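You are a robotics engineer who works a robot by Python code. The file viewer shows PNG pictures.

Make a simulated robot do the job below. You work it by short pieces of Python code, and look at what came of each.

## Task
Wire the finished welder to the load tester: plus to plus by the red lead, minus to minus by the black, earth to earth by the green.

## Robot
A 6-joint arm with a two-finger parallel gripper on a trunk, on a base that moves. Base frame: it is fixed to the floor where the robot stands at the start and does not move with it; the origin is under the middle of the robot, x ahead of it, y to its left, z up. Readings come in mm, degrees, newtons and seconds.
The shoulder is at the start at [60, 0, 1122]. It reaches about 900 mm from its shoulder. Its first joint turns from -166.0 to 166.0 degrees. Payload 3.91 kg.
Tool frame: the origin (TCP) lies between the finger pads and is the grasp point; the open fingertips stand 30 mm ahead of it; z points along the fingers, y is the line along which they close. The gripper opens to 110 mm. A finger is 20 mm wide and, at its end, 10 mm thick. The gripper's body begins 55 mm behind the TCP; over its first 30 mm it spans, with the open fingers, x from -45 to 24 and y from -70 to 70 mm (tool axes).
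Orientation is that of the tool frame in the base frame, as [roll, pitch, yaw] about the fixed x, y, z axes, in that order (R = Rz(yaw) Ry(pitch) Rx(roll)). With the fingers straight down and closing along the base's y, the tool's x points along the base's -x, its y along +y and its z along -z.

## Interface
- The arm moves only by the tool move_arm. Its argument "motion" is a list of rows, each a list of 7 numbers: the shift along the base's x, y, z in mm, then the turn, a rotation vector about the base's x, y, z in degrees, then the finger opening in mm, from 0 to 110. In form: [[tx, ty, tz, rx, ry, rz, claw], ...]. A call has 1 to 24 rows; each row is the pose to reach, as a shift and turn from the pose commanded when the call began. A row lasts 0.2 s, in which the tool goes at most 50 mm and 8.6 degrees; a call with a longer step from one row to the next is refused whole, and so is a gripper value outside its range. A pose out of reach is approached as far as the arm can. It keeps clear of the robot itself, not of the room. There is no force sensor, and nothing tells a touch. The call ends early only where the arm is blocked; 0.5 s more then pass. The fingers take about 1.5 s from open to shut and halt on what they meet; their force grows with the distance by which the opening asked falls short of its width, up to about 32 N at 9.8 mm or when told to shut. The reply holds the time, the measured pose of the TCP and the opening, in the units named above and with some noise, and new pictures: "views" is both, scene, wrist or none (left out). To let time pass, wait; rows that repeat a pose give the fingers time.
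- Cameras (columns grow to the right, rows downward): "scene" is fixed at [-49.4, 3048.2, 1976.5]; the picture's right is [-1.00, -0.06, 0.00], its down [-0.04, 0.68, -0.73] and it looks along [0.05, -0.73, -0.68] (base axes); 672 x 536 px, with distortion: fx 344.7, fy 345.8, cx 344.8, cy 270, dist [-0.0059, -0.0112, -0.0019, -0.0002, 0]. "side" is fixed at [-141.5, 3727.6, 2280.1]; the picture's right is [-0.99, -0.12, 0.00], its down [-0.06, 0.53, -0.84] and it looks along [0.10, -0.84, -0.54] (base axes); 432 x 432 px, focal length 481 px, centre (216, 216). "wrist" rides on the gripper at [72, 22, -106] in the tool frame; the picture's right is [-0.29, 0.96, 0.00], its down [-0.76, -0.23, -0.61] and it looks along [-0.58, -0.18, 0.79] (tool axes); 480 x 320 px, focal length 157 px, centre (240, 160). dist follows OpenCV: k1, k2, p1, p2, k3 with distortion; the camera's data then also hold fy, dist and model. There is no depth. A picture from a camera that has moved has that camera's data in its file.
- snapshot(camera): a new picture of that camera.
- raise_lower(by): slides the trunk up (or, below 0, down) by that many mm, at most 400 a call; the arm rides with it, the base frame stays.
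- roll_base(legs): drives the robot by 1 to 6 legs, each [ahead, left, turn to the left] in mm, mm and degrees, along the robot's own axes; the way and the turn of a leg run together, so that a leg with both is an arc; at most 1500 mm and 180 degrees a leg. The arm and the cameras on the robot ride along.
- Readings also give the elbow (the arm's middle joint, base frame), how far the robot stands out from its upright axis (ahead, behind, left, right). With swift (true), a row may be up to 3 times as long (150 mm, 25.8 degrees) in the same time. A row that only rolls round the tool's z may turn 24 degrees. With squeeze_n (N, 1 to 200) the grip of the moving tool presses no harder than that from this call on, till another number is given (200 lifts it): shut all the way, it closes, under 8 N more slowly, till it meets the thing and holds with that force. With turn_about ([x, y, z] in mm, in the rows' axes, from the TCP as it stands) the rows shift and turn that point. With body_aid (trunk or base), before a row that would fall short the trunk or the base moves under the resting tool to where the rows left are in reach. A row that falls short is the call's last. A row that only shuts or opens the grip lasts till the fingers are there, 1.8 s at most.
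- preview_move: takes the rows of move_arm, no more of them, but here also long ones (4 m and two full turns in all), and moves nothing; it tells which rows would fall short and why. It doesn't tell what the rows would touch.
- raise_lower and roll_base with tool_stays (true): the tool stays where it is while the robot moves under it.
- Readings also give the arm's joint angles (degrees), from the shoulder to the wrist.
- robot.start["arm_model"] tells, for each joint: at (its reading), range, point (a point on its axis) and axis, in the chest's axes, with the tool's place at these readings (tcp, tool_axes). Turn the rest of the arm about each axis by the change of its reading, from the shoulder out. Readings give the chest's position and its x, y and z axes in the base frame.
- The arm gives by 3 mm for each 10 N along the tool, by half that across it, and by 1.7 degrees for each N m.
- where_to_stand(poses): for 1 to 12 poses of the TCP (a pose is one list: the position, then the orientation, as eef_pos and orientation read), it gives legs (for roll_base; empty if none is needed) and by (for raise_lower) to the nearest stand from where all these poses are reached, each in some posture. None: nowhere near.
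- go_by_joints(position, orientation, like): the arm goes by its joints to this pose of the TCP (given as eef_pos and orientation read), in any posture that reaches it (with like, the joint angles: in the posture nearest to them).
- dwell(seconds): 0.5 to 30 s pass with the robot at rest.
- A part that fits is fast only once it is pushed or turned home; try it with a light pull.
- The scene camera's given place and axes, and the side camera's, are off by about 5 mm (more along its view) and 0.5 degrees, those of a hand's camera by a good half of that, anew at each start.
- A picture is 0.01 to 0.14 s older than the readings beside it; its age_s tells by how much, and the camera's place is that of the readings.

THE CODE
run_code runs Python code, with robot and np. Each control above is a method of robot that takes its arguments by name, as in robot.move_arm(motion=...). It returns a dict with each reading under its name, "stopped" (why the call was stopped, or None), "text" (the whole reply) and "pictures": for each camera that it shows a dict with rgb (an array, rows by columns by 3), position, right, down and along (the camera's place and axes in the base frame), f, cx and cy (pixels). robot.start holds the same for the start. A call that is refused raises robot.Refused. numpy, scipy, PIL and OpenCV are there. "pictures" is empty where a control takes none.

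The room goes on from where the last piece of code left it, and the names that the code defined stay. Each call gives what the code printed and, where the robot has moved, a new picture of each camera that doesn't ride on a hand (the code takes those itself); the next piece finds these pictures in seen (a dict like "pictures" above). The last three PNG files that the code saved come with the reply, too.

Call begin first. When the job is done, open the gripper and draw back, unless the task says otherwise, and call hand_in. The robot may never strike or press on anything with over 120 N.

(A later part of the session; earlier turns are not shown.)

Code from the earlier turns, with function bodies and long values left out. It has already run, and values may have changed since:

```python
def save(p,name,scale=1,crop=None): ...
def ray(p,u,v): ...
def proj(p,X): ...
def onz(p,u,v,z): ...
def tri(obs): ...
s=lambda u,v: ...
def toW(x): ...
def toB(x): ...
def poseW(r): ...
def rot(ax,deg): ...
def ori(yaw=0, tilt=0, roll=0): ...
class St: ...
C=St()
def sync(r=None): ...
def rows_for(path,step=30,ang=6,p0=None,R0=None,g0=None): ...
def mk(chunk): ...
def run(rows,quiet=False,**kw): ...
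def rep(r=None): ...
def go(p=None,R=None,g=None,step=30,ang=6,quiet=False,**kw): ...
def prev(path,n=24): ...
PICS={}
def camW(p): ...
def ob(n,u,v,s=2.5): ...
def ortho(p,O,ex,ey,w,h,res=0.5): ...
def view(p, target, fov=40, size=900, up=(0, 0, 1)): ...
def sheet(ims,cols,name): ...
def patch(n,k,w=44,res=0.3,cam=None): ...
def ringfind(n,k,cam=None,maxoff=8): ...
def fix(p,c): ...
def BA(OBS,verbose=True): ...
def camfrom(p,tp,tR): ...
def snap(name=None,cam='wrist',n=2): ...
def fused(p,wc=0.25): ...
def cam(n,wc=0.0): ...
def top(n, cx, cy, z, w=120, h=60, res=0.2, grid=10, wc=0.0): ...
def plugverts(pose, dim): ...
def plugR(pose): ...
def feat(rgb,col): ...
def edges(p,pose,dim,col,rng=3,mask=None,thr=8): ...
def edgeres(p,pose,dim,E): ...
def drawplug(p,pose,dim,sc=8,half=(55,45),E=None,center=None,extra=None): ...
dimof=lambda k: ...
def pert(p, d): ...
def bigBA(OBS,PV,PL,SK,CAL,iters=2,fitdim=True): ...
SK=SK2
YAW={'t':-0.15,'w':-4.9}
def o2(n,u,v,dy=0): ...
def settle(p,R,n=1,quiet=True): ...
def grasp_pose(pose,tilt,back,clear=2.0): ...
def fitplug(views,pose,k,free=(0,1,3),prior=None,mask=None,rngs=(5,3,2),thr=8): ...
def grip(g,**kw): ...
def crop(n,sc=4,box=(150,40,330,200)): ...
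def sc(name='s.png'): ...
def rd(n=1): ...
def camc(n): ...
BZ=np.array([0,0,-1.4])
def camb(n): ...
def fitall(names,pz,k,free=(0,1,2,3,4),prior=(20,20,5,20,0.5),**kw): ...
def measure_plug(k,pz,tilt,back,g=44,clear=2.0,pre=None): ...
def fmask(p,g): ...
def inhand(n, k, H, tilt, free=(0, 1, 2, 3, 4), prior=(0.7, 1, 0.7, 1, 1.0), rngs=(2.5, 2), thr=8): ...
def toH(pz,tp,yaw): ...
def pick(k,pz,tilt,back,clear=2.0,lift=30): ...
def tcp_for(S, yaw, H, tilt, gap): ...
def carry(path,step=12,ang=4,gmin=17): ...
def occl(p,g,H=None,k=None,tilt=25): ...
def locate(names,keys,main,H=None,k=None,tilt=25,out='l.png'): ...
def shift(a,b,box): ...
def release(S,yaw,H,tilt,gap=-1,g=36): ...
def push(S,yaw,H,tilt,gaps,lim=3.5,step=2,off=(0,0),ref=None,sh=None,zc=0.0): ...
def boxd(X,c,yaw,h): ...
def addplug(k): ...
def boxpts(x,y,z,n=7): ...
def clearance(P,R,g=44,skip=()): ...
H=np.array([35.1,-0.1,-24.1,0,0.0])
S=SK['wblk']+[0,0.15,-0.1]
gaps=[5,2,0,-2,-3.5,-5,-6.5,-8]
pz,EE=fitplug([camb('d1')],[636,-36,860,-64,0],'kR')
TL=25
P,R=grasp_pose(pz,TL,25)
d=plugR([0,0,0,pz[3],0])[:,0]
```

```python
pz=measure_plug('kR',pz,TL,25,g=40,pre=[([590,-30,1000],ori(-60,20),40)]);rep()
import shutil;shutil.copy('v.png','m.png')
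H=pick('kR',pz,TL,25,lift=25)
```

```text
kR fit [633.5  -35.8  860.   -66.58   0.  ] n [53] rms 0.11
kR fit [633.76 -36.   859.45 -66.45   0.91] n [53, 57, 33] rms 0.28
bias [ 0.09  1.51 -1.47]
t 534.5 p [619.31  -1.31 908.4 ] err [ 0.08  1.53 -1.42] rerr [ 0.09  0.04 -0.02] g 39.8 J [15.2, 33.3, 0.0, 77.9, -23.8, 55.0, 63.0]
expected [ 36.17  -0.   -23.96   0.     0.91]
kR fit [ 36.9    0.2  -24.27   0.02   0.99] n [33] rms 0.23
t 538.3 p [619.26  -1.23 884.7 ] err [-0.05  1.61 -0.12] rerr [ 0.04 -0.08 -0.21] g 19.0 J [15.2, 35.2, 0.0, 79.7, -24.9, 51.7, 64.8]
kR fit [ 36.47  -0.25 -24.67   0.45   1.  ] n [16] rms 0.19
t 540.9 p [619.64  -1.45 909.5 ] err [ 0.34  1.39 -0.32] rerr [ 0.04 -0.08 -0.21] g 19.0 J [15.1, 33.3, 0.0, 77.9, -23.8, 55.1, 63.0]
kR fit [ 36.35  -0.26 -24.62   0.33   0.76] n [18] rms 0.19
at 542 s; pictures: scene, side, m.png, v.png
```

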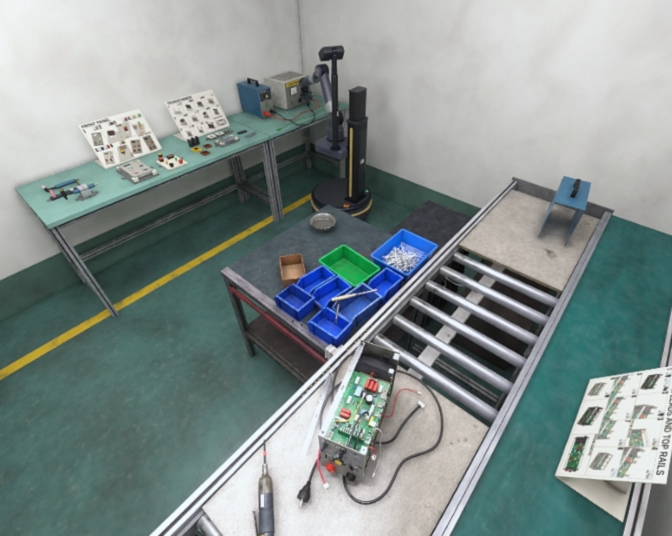

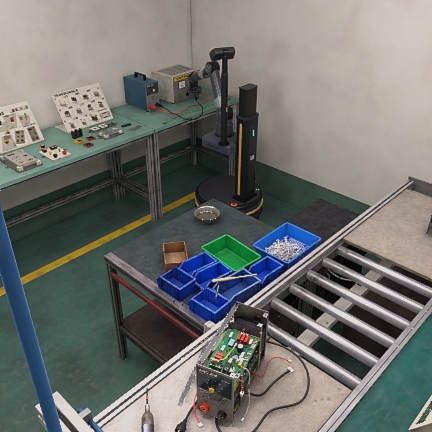

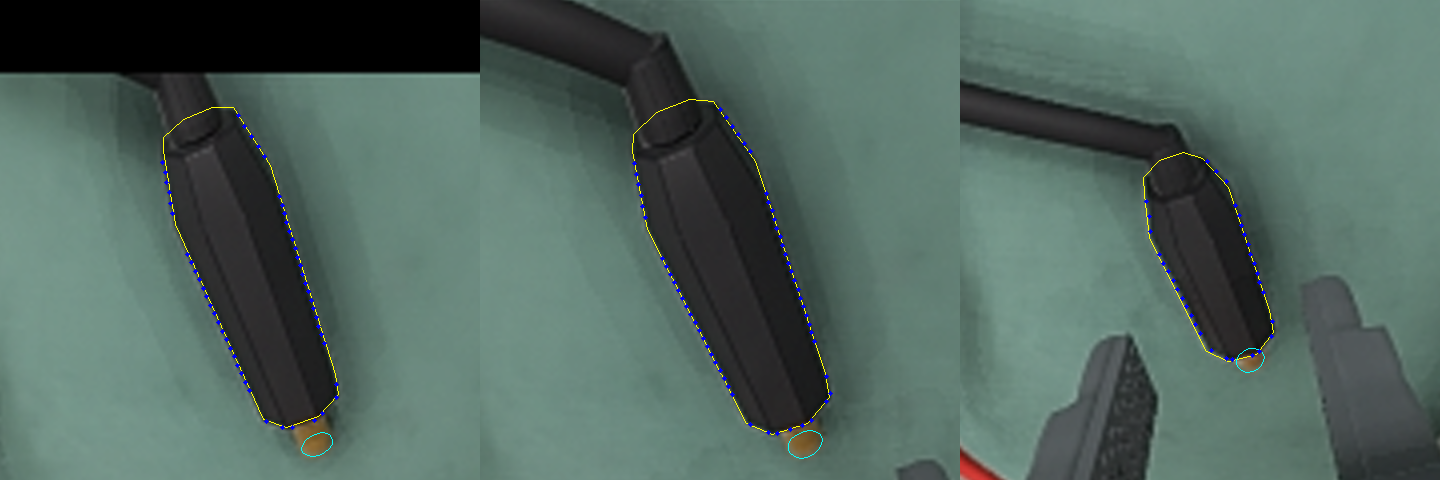

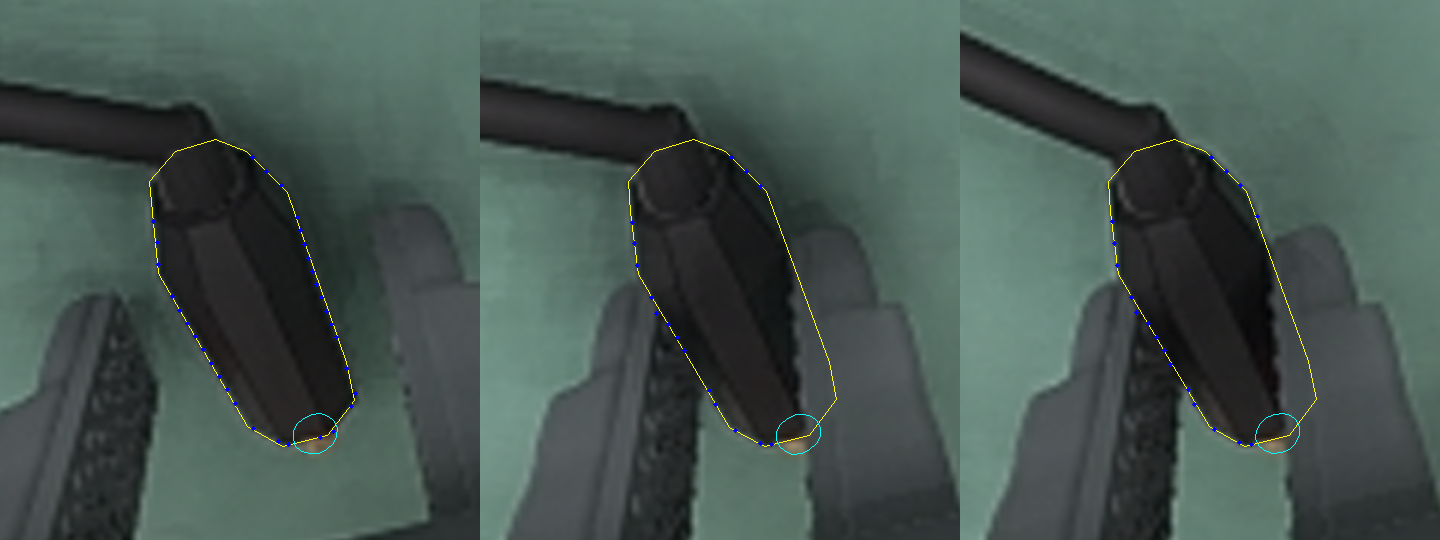

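```python
H=np.array([36.1,-0.15,-24.1,0,0.4])
P,R=tcp_for(SK['tblk'],-0.15,H,TL,40);print(P)
carry([([615,-5,925],ori(-35,TL)),([620,-15,935],R),(P+[0,-42,12],R)])
snap('s0');go(P+[0,0,0],step=8,quiet=True);snap('s1');go(P+[-5,35,10],step=8,quiet=True);snap('s2');go(P,step=8);snap('s3')
S=locate(['s0','s1','s2','s3'],['tblk','tgrn'],'tblk',H,'kR',TL)
H2,im=inhand('s3','kR',H,TL,thr=4)
sheet([crop(n,3,(150,20,350,200)) for n in ['s0','s1','s2','s3']],2,'v2.png')
```

```text
[634.98   5.17 931.4 ]
t 547.0 p [636.36 -36.25 941.3 ] err [ 1.39  0.59 -2.1 ] rerr [ 0.09 -0.2   0.09] g 19.5 J [29.3, 32.6, 0.0, 72.8, 14.6, 53.4, -35.5]
t 554.4 p [635.6    7.63 931.  ] err [ 0.62  2.46 -0.4 ] rerr [-0.18 -0.2  -0.03] g 19.4 J [24.7, 30.4, 0.0, 78.3, 13.2, 49.2, -31.2]
shift [-0.22 -1.39 -0.03] sd [0.67 0.23 0.42] [('s0', 'tblk', [0.02, -0.14]), ('s0', 'tgrn', [-0.14, -0.04]), ('s1', 'tgrn', [0.38, 0.3]), ('s2', 'tgrn', [-0.37, 0.37]), ('s3', 'tgrn', [0.04, -0.0])]
kR fit [ 35.84  -0.29 -24.65  -0.01   0.09] n [19] rms 0.14
at 555 s; pictures: scene, side, l.png, v2.png
```

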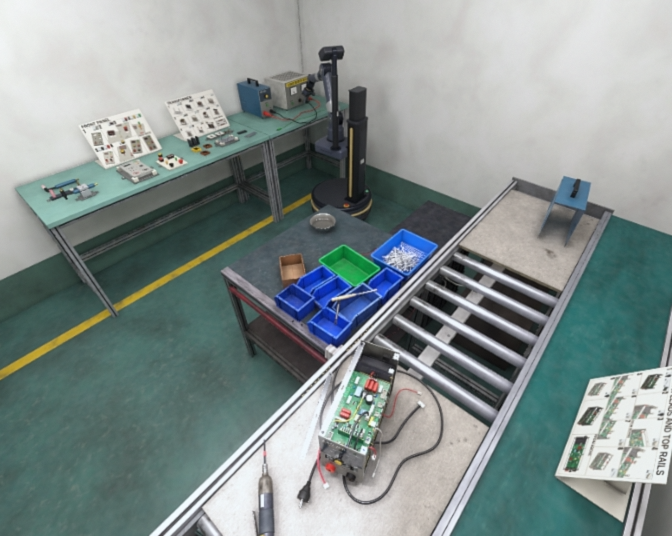

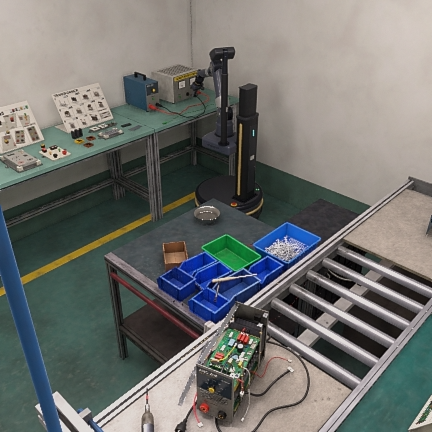

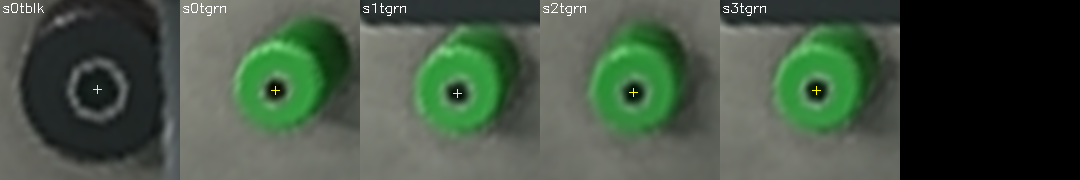

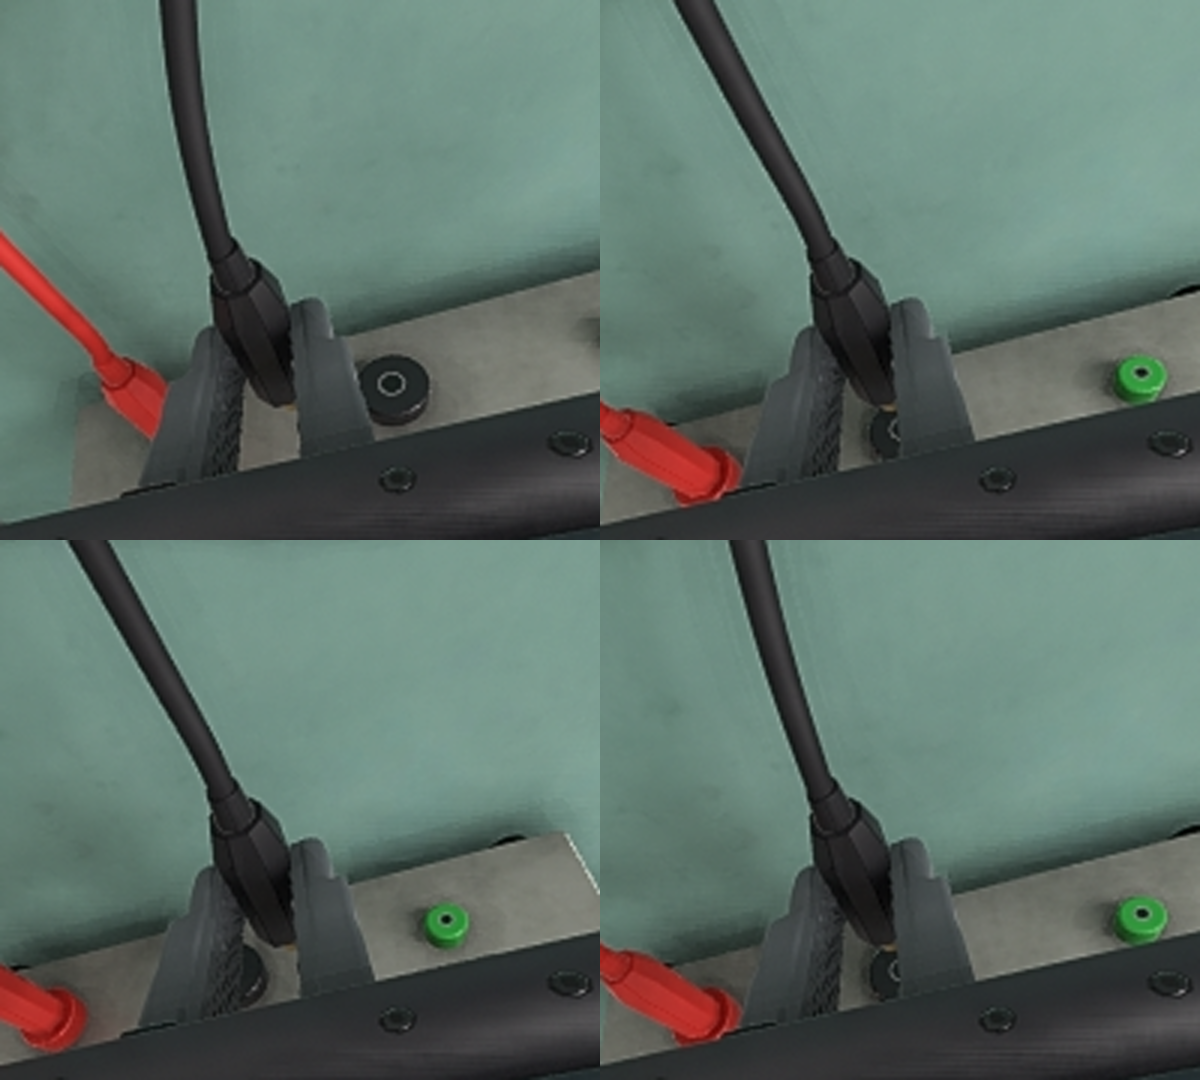

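```python
H=np.array([35.9,-0.15,-24.15,0,0.2]);sh=S-SK['tblk']
push(S,-0.15,H,TL,[22,17,14,11,8],ref='tgrn',sh=sh,lim=3.0,zc=0.2)
if C.p[0]>tcp_for(S,-0.15,H,TL,9)[0][0]:
    push(S,-0.15,H,TL,[5,2,0,-2,-3.5,-5,-6.5,-8],ref='tgrn',sh=sh,lim=7.0,zc=0.2,off=(0,-0.2))
```

```text
gap 22 real 22.0 err [0.02 2.56 0.86] pitch -0.00 g 19.4 vis gap 22.55 dz 0.31 uv [335.23 135.14]
gap 17 real 17.6 err [-0.58  1.68  0.46] pitch -0.00 g 19.4 vis gap 17.54 dz 0.01 uv [336.57 132.73]
gap 14 real 13.5 err [ 0.46  0.55 -0.82] pitch -0.00 g 19.4 vis gap 14.33 dz -0.21 uv [337.52 131.21]
gap 11 real 11.3 err [-0.3   0.8  -0.14] pitch 0.10 g 19.4 vis gap 12.13 dz -0.23 uv [338.06 129.91]
gap 8 real 8.4 err [-0.45  1.05 -0.28] pitch 0.20 g 19.4 vis gap 9.51 dz -0.49 uv [338.89 128.63]
gap 5 real 6.1 err [-1.1   0.88 -0.79] pitch 0.20 g 19.4 vis gap 6.48 dz -0.49 uv [339.79 126.94]
gap 2 real 2.6 err [-0.65  1.05  0.78] pitch 0.40 g 19.4 vis gap 4.23 dz -0.11 uv [340.37 125.44]
gap 0 real 3.1 err [-3.05  1.2   0.39] pitch 0.60 g 19.4 vis gap 3.74 dz -0.26 uv [340.54 125.18]
gap -2 real 1.9 err [-3.89  1.81  0.82] pitch 0.50 g 19.4 vis gap 2.85 dz 0.16 uv [340.83 124.67]
gap -3.5 real 1.5 err [-4.98  1.73  1.04] pitch 0.70 g 19.4 vis gap 2.47 dz 0.38 uv [340.92 124.39]
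gap -5 real -1.8 err [-3.16  1.2   0.91] pitch 0.50 g 19.4 vis gap -0.44 dz 0.54 uv [341.81 122.57]
gap -6.5 real -2.8 err [-3.72  0.62  1.29] pitch 0.50 g 19.4 vis gap -1.80 dz 0.16 uv [342.24 121.69]
gap -8 real -2.9 err [-5.13  0.93  2.01] pitch 0.80 g 19.4 vis gap -1.84 dz 0.21 uv [342.28 121.71]
at 572 s; pictures: scene, side, v.png
```

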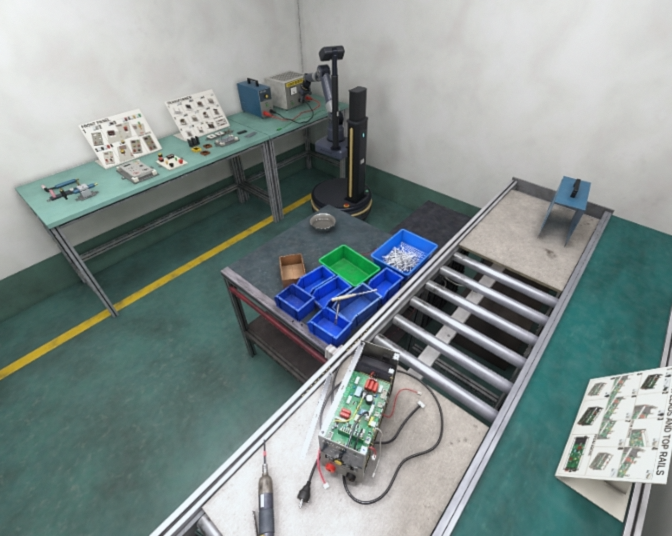

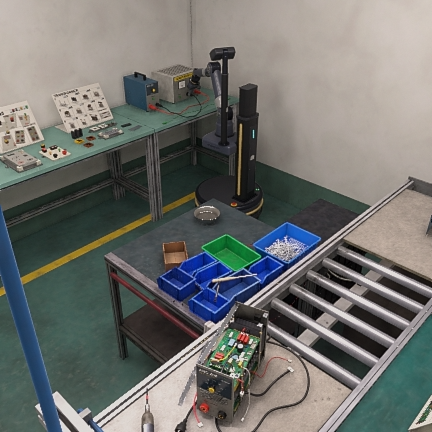

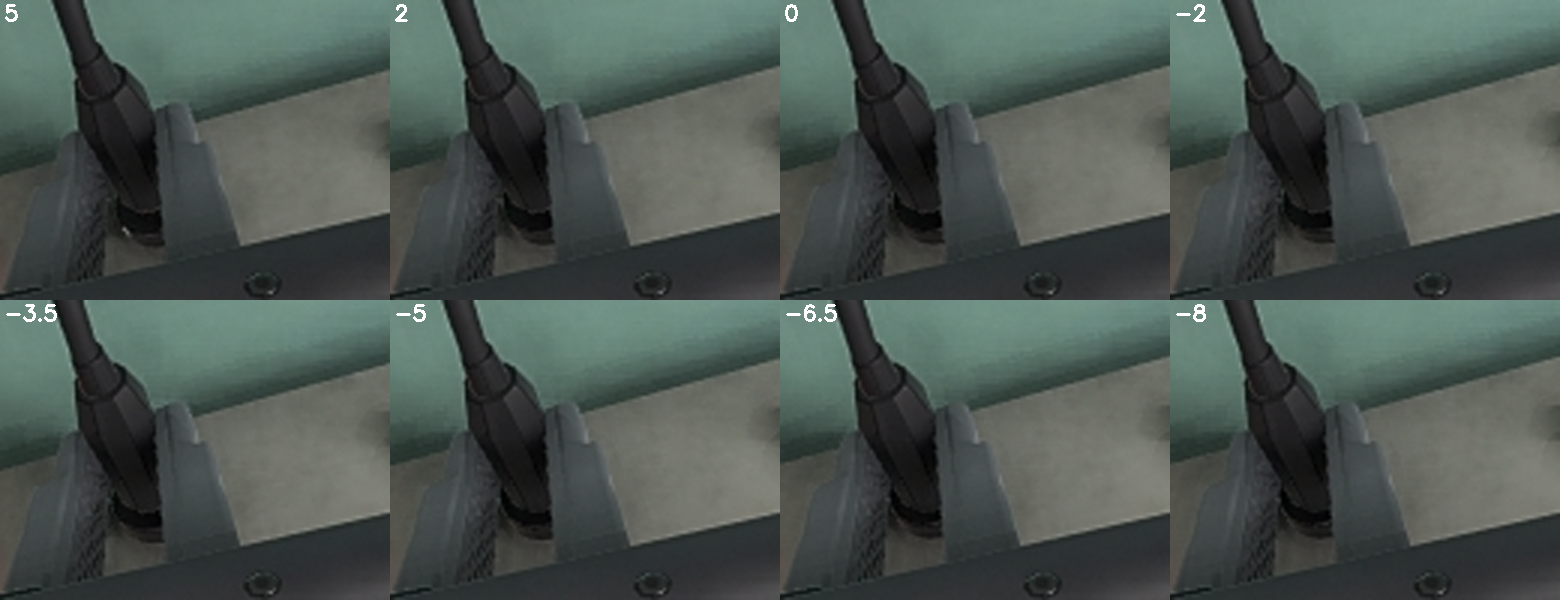

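```python
push(S,-0.15,H,TL,[-9],ref='tgrn',sh=sh,lim=8,off=(0,-1.2))
push(S,-0.15,H,TL,[-4,-1,0.5],ref='tgrn',sh=sh,lim=8,off=(0,-0.2))
release(S,-0.15,H,TL,gap=-1.8);addplug('tblk');snap('r0')
go([580,10,1030],ori(0,10),110,step=20)
go([470,-20,1100],ori(0,0),step=25);snap('d1')
go([470,350,1100],ori(0,0),step=25);snap('d2')
sheet([top(n,540,170,853,1000,400,0.8,50) for n in ['d1','d2']],1,'map.png');save(PICS['r0'],'w.png',2)
```

```text
gap -9 real -2.9 err [-6.06  0.92  2.41] pitch 0.80 g 19.4 vis gap -1.93 dz 0.41 uv [342.33 121.7 ]
gap -4 real -2.7 err [-1.31  1.11  0.61] pitch 0.40 g 19.4 vis gap -1.86 dz -0.62 uv [342.32 121.77]
gap -1 real -1.7 err [ 0.73  0.39 -0.24] pitch 0.10 g 19.4 vis gap -1.96 dz -0.75 uv [342.41 121.8 ]
gap 0.5 real -2.5 err [ 2.97  2.23 -1.24] pitch -0.20 g 19.4 vis gap -1.92 dz -0.80 uv [342.43 121.87]
t 576.0 p [677.96   5.44 929.5 ] err [ 1.29  1.78 -1.8 ] rerr [-0.09 -0.1  -0.19] g 19.4 J [22.9, 36.1, 0.0, 69.6, 11.8, 51.6, -28.1]
t 577.3 p [676.14   4.21 929.5 ] err [-0.54  0.55 -1.8 ] rerr [ 0.18 -0.2   0.03] g 24.3 J [23.1, 36.1, 0.0, 69.8, 12.3, 51.5, -28.5]
t 578.6 p [678.05   4.42 929.9 ] err [ 1.38  0.75 -1.4 ] rerr [ 0.18 -0.2  -0.07] g 36.4 J [23.0, 36.2, 0.0, 69.5, 12.3, 51.7, -28.4]
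t 580.4 p [654.97   5.01 976.7 ] err [ 0.08  1.3  -0.91] rerr [ 0.18 -0.3  -0.17] g 36.4 J [24.1, 30.8, 0.0, 69.4, 11.9, 57.2, -28.2]
t 583.0 p [ 579.33   10.93 1028.6 ] err [-0.67  0.93 -1.4 ] rerr [ 0.   0.  -0.2] g 109.5 J [24.6, 24.9, 0.0, 66.1, 4.2, 79.9, -24.7]
t 584.7 p [ 470.9  -17.7 1097.9] err [ 0.9  2.3 -2.1] rerr [-0.1 -0.4 -0.1] g 109.5 J [32.5, 16.0, 0.0, 65.1, 0.1, 98.4, -32.2]
t 589.6 p [ 470.6   351.68 1100.3 ] err [0.6  1.68 0.3 ] rerr [-0.2 -0.3 -0.3] g 109.5 J [-23.3, 10.9, 0.0, 70.9, -0.3, 97.9, 23.6]
at 591 s; pictures: scene, side, v.png, map.png, w.png
```

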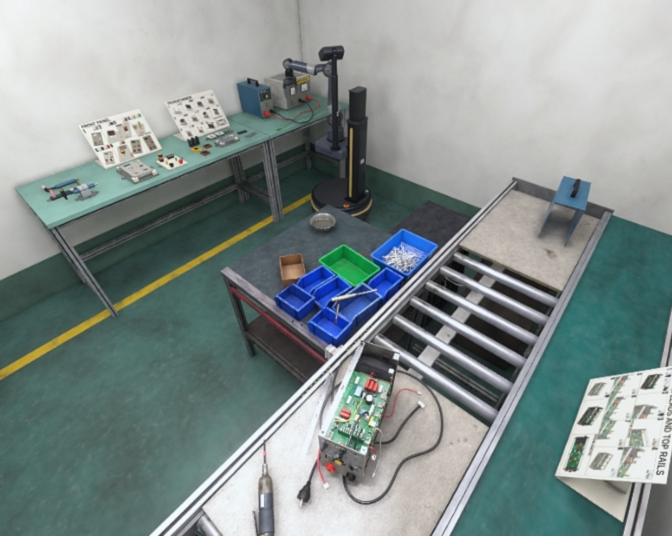

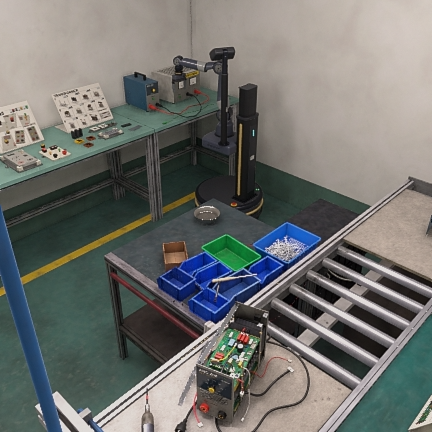

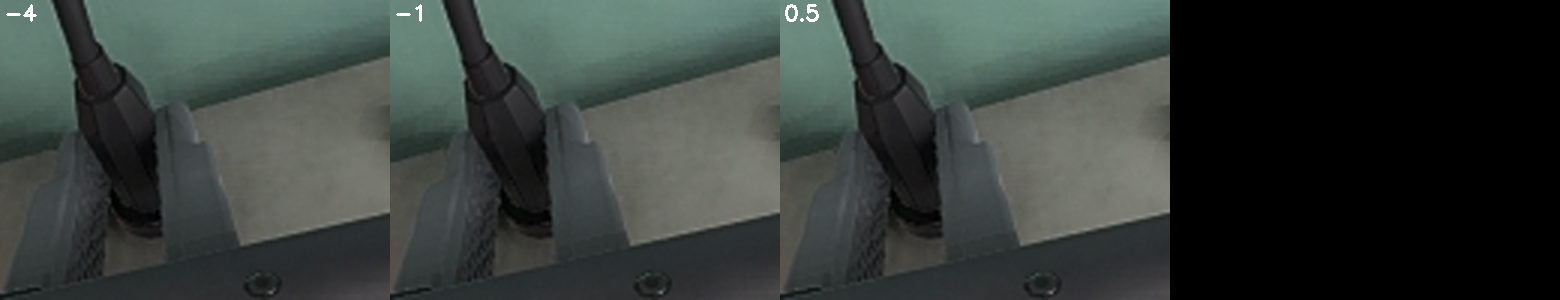

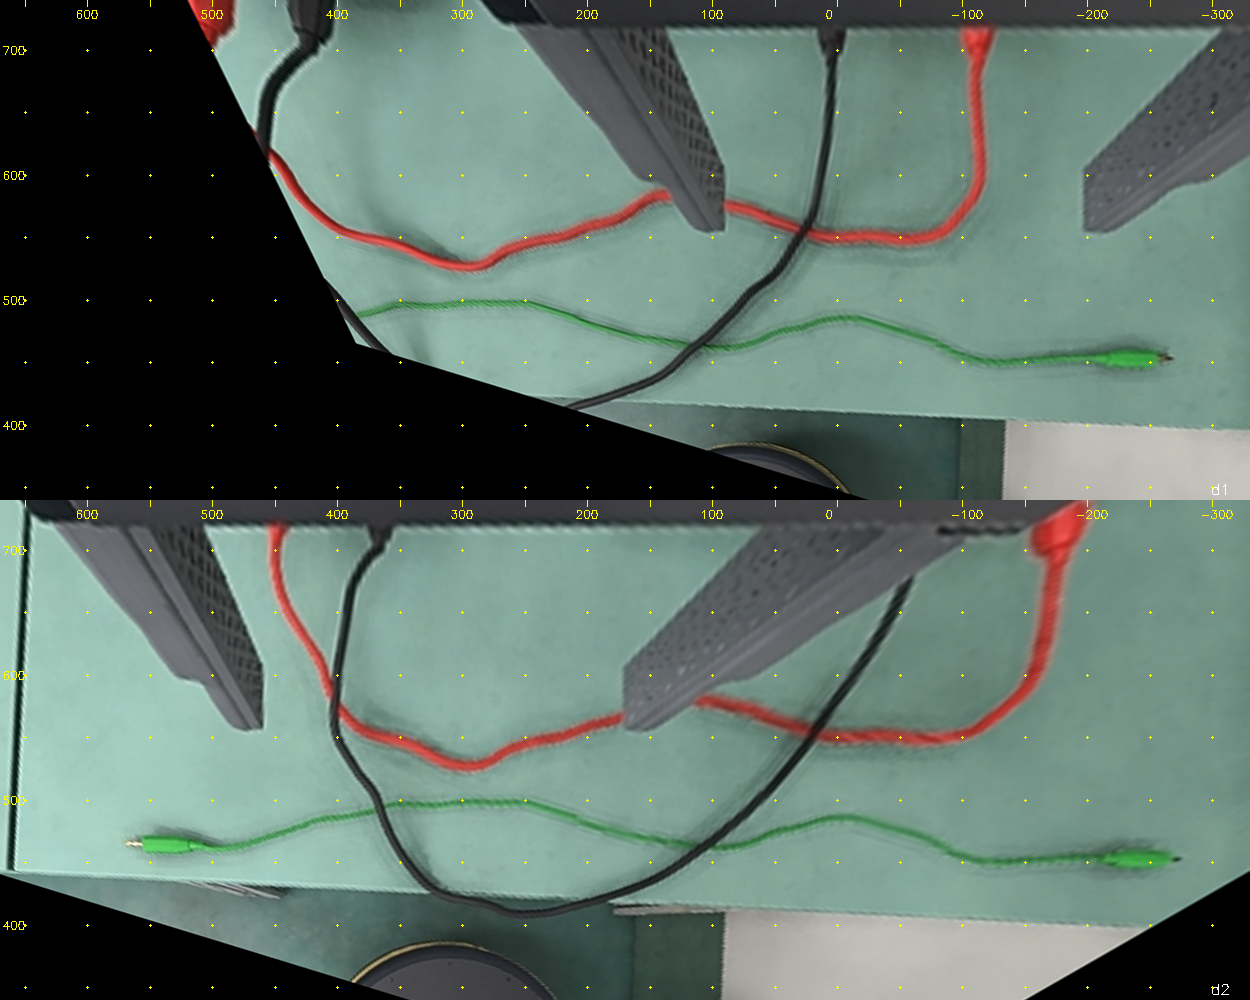

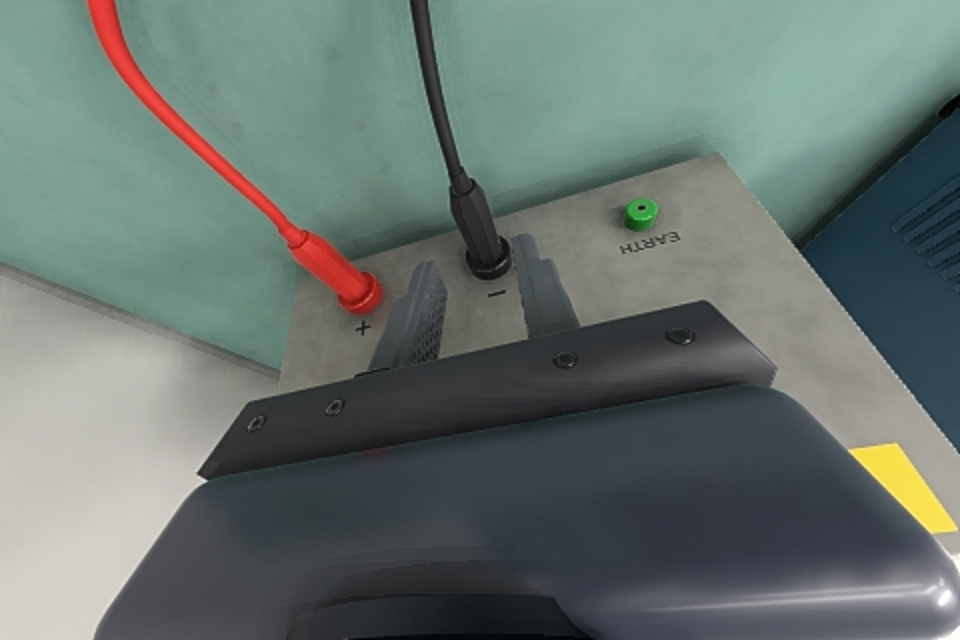

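```python
def back_for(tilt,sc,clear,az=6.2):
    t=np.radians(tilt);zt=clear+30*np.cos(t)+10*np.sin(t)-az
    return sc-(zt*np.tan(t)-(30*np.sin(t)-10*np.cos(t)))
pz,EE=fitplug([camb('d2')],[463,555,856.5,89,0],'gL')
for t in (28,30,33,35):
    b=back_for(t,18.5,1.2);P,R=grasp_pose(pz,t,b,1.2);Hh=toH(pz,P,pz[3]);print(t,b,Hh)
    for k in ('wgrn','tgrn'):
        P,R=tcp_for(SK[k],YAW[k[0]],Hh,t,-1.5);clearance(P+BZ,R,30,skip=(k,))
TL=33;BK=back_for(TL,18.5,1.2)
pz=measure_plug('gL',pz,TL,BK,g=32,clear=1.2,pre=[([470,500,1020],ori(55,20),32)]);rep()
```

```text
gL fit [461.54 549.53 856.5   88.67   0.  ] n [15] rms 0.04
28 9.832846651416999 [ 23.6   -0.   -25.88   0.     0.  ]
[(6.9, 'rail', 'knob'), (16.2, 'fing', 'welder'), (21.1, 'fing', 'knob'), (25.2, 'rail', 'welder'), (36.7, 'body', 'knob')]
[(11.9, 'rail', 'meters'), (15.8, 'fing', 'tester'), (24.8, 'rail', 'tester'), (25.9, 'body', 'meters'), (32.3, 'fing', 'meters')]
30 9.839745962155613 [ 24.67  -0.   -25.68   0.     0.  ]
[(8.6, 'rail', 'knob'), (16.5, 'fing', 'welder'), (23.1, 'fing', 'knob'), (28.7, 'rail', 'welder'), (38.6, 'body', 'knob')]
[(15.4, 'rail', 'meters'), (16.1, 'fing', 'tester'), (28.3, 'rail', 'tester'), (30.4, 'body', 'meters'), (34.3, 'fing', 'meters')]
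33 9.823405037628074 [ 26.26  -0.   -25.31   0.     0.  ]
[(12.6, 'rail', 'knob'), (17.0, 'fing', 'welder'), (26.2, 'fing', 'knob'), (34.0, 'rail', 'welder'), (40.2, 'fing', 'wblk')]
[(16.7, 'fing', 'tester'), (20.7, 'rail', 'meters'), (33.5, 'rail', 'tester'), (37.0, 'body', 'meters'), (37.4, 'fing', 'meters')]
35 9.793291803433984 [ 27.31  -0.   -25.01   0.     0.  ]
[(15.5, 'rail', 'knob'), (17.4, 'fing', 'welder'), (28.2, 'fing', 'knob'), (37.5, 'rail', 'welder'), (40.2, 'fing', 'wblk')]
[(17.0, 'fing', 'tester'), (24.2, 'rail', 'meters'), (37.1, 'rail', 'tester'), (39.4, 'fing', 'meters'), (41.4, 'body', 'meters')]
gL fit [463.46 550.23 856.5   88.6    0.  ] n [34] rms 0.09
gL fit [463.31 549.19 857.89  88.43  -0.18] n [35, 34, 18] rms 0.16
bias [ 0.52  0.55 -0.76]
t 600.3 p [462.98 525.18 906.5 ] err [ 0.16  1.19 -1.71] rerr [ 0.2  -0.09  0.05] g 32.2 J [-31.8, 23.5, 0.0, 95.7, 38.2, 47.9, -79.8]
at 600 s; pictures: scene, side, v.png
```

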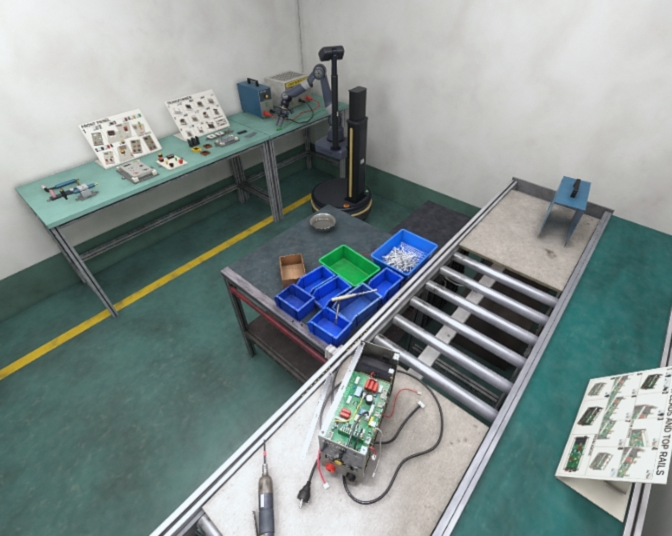

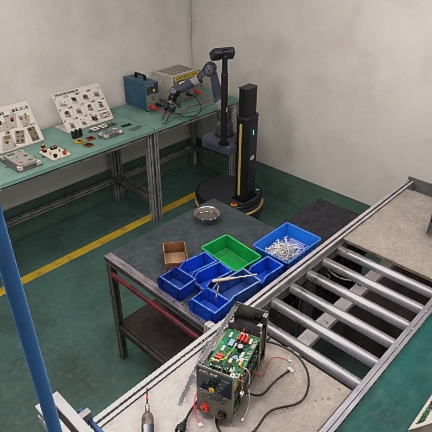

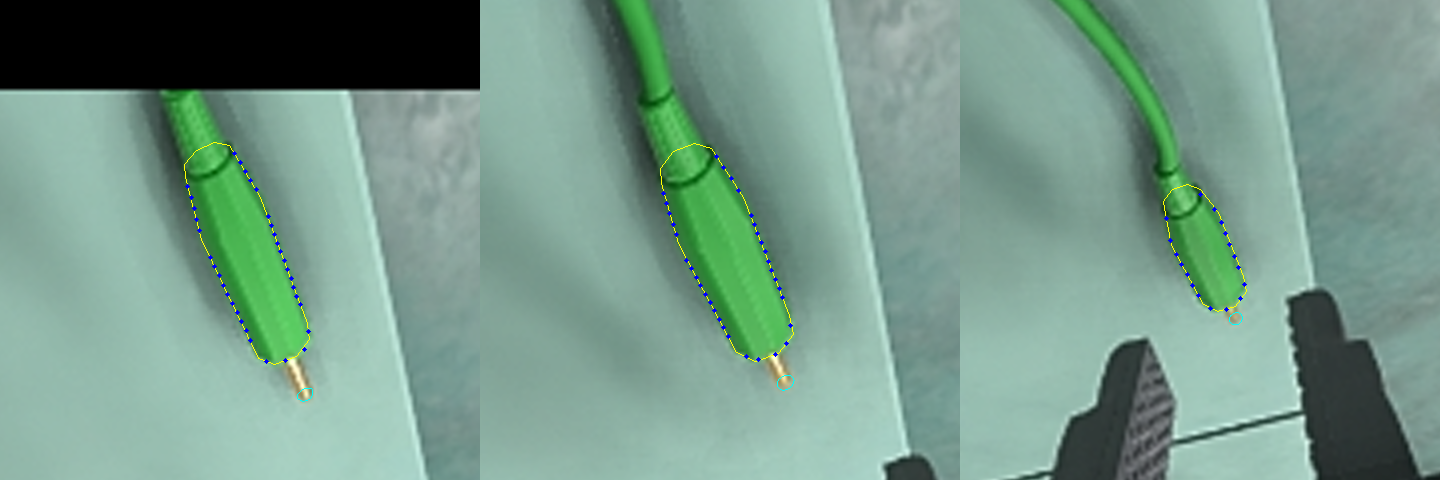

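```python
def side_views(k,pz,tilt,back,clear,dy=45):
    P,R=grasp_pose(pz,tilt,back,clear);Rz=rot('z',pz[3])
    go(P+Rz@[25,dy,30]-BZ,R,step=10,quiet=True);snap('m3')
    go(P+Rz@[25,-dy,30]-BZ,step=10,quiet=True);snap('m4')
    go(P+[0,0,25]-BZ,step=10,quiet=True);snap('m5')
    ns=['m0','m1','m2','m3','m4','m5']
    pz,EE=fitall(ns,pz,k)
    for n in ns: fitplug([camb(n)],pz,k,free=(0,1),rngs=(2,))
    sheet([drawplug(camb(n),pz,dimof(k),6,(42,42),E) for n,E in zip(ns,EE)],3,'v.png')
    return pz
pz=side_views('gL',pz,TL,BK,1.2)
```

```text
gL fit [463.87 550.52 856.53  88.39   0.32] n [34, 34, 18, 26, 28, 18] rms 0.37
gL fit [463.55 550.31 856.53  88.39   0.32] n [34] rms 0.1
gL fit [463.71 550.34 856.53  88.39   0.32] n [34] rms 0.09
gL fit [463.86 551.17 856.53  88.39   0.32] n [18] rms 0.14
gL fit [464.13 550.93 856.53  88.39   0.32] n [26] rms 0.08
gL fit [464.14 550.17 856.53  88.39   0.32] n [28] rms 0.14
gL fit [464.58 550.87 856.53  88.39   0.32] n [18] rms 0.07
at 609 s; pictures: scene, side, v.png
```

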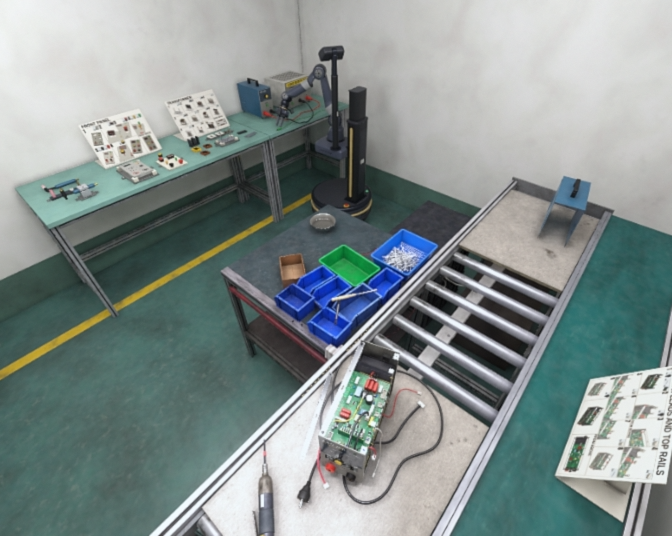

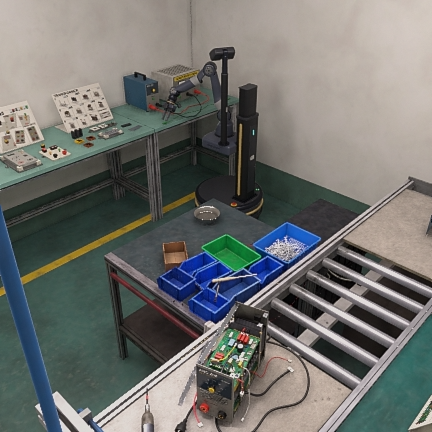

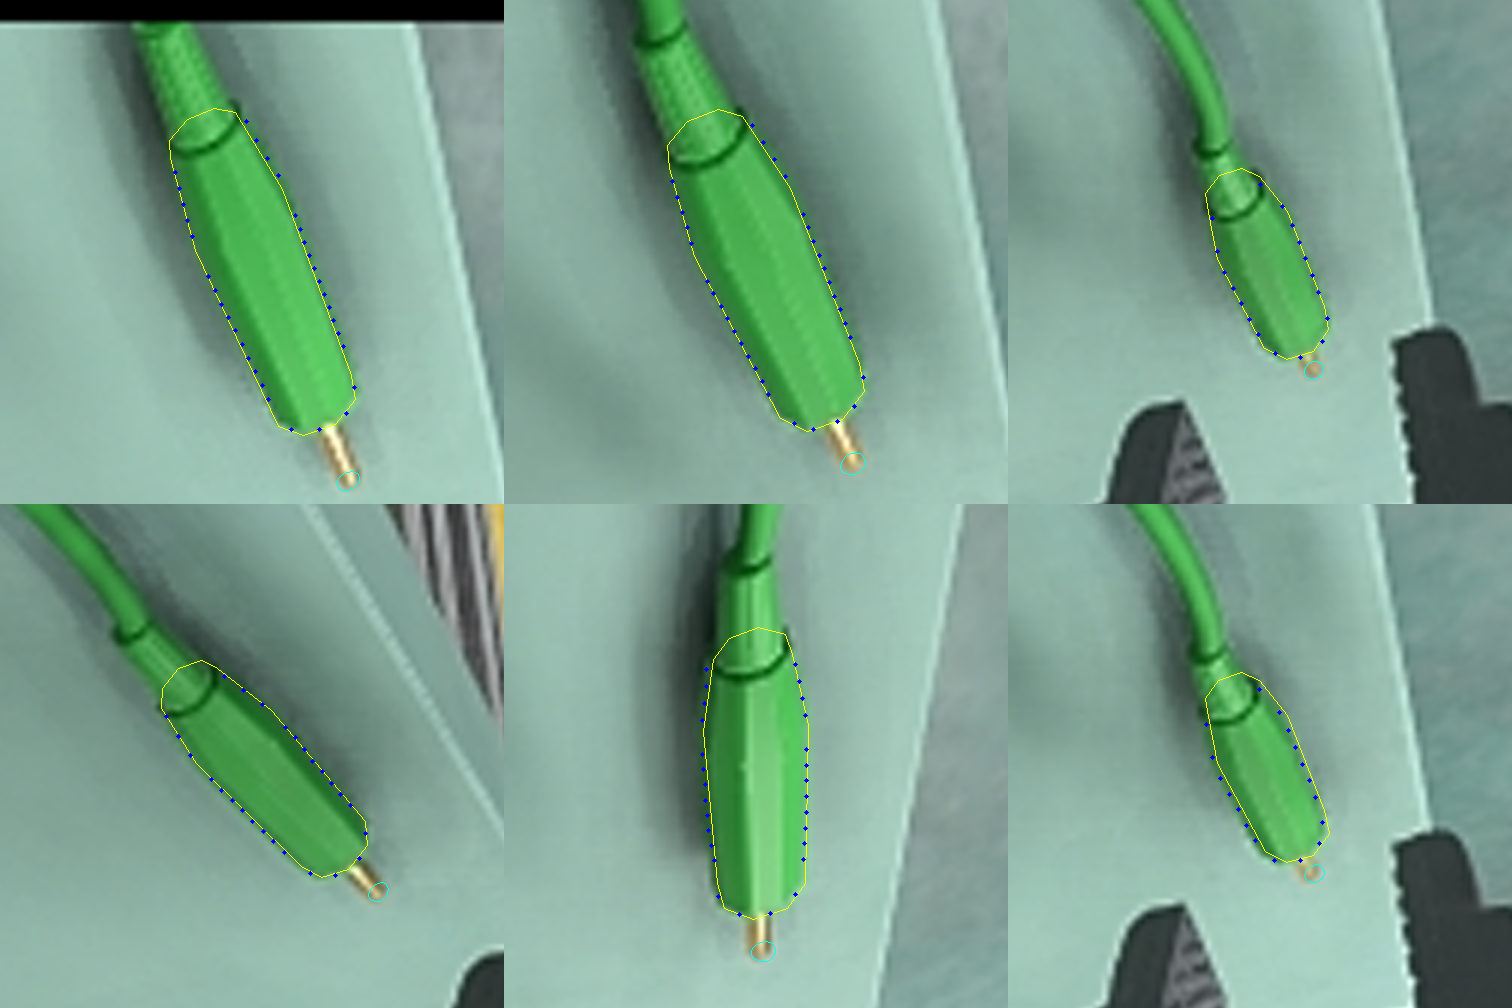

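```python
pz[4]=0
H=pick('gL',pz,TL,BK,clear=1.3,lift=25)
```

```text
expected [ 26.3    0.   -25.38   0.     0.  ]
gL fit [ 26.57  -0.61 -25.42   0.11  -0.2 ] n [16] rms 0.11
t 613.4 p [462.1  523.62 881.6 ] err [-1.03 -0.61 -1.71] rerr [ 0.2  -0.09 -0.24] g 11.7 J [-31.9, 25.8, 0.0, 97.7, 40.7, 44.2, -82.9]
gL fit [ 26.42  -0.22 -25.66   0.12  -0.13] n [9] rms 0.12
t 615.9 p [463.56 524.85 907.2 ] err [ 0.43  0.62 -1.11] rerr [ 0.    0.   -0.09] g 11.7 J [-32.0, 23.5, 0.0, 95.8, 38.0, 47.5, -79.1]
gL fit [ 26.64   0.04 -25.56   0.11  -0.68] n [9] rms 0.17
at 617 s; pictures: scene, side, v.png
```

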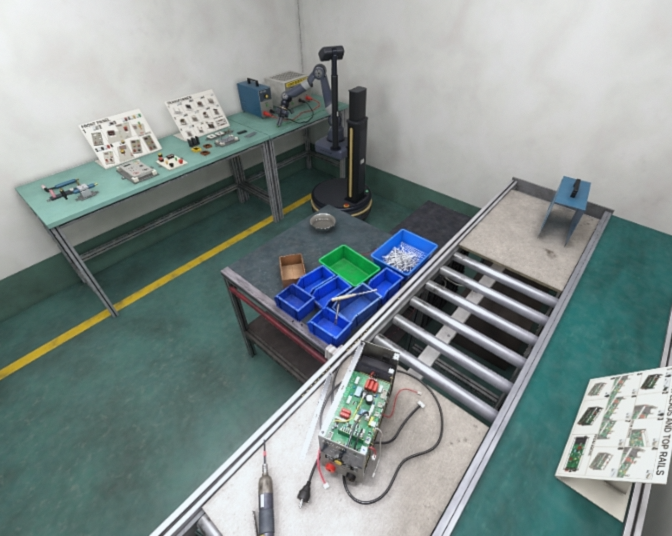

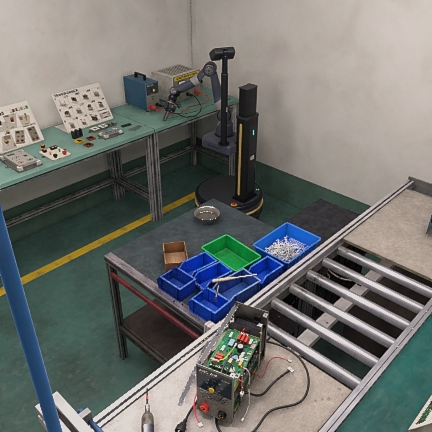

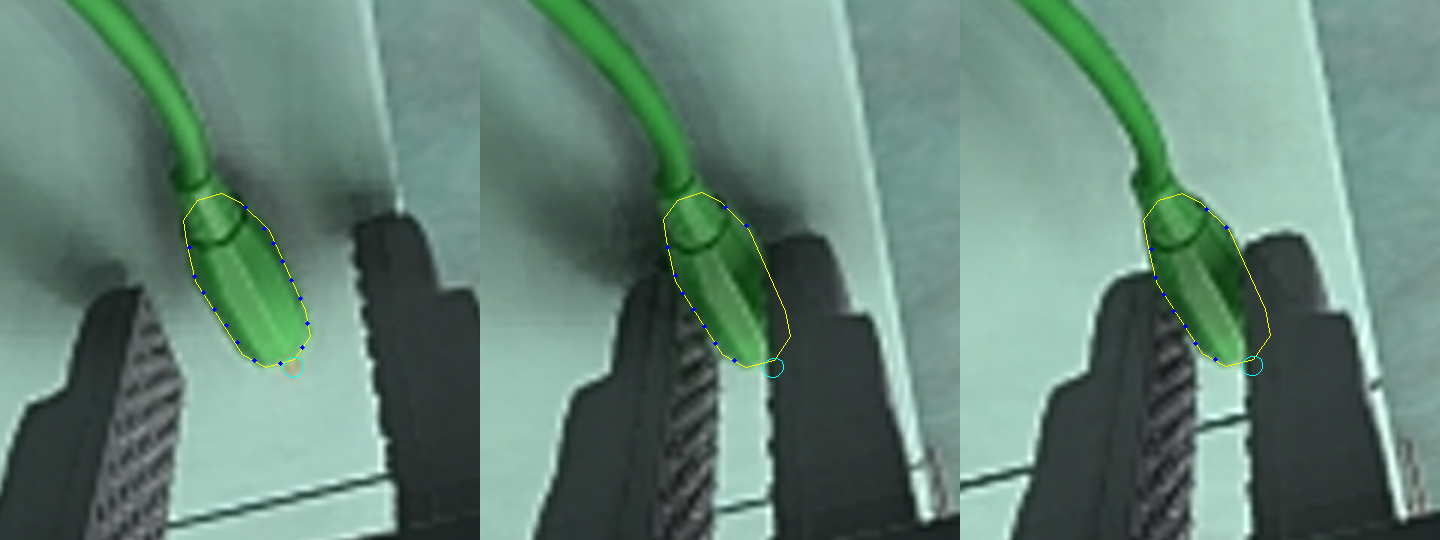

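```python
H=np.array([26.45,-0.1,-25.5,0,-0.2])
P,R=tcp_for(SK['wgrn'],-4.9,H,TL,35);print(P)
carry([([500,515,950],ori(60,TL)),([560,490,985],ori(25,TL)),([620,470,992],R),(P+[4,58,10],R)],gmin=10)
snap('s0');go(P+[0,-38,8],step=8,quiet=True);snap('s1');go(P+[-25,-45,0],step=8,quiet=True);snap('s2');go(P+[-15,0,0],step=8);go(P,step=4);snap('s3')
S=locate(['s0','s1','s2','s3'],['wgrn'],'wgrn',H,'gL',TL)
H2,im=inhand('s3','gL',H,TL)
print(shift('g2','s3',(224,108,243,130)))
sheet([crop(n,3,(150,20,350,200)) for n in ['s0','s1','s2','s3']],2,'v2.png');sc()
```

```text
[666.33 403.52 985.01]
t 625.8 p [670.58 463.29 993.3 ] err [ 0.24  1.77 -1.71] rerr [-0.03 -0.3  -0.  ] g 11.7 J [-31.8, 34.6, 0.0, 63.2, -23.3, 56.5, 45.3]
t 635.0 p [651.02 402.69 983.5 ] err [-0.32 -0.83 -1.51] rerr [-0.03 -0.3  -0.  ] g 11.7 J [-26.9, 28.0, 0.0, 75.0, -22.3, 49.9, 42.2]
t 636.1 p [665.16 403.9  982.1 ] err [-1.18  0.38 -2.91] rerr [-0.03 -0.3  -0.  ] g 11.7 J [-26.1, 30.0, 0.0, 72.0, -21.5, 50.6, 40.8]
shift [-1.07 -1.36 -0.08] sd [2.29 0.35 1.04] [('s1', 'wgrn', [0.23, -0.06]), ('s2', 'wgrn', [-0.29, 0.07])]
gL fit [ 26.37   0.53 -25.71   1.09  -0.11] n [9] rms 0.24
[16.86 25.73]
at 637 s; pictures: scene, side, l.png, v2.png, s.png
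```

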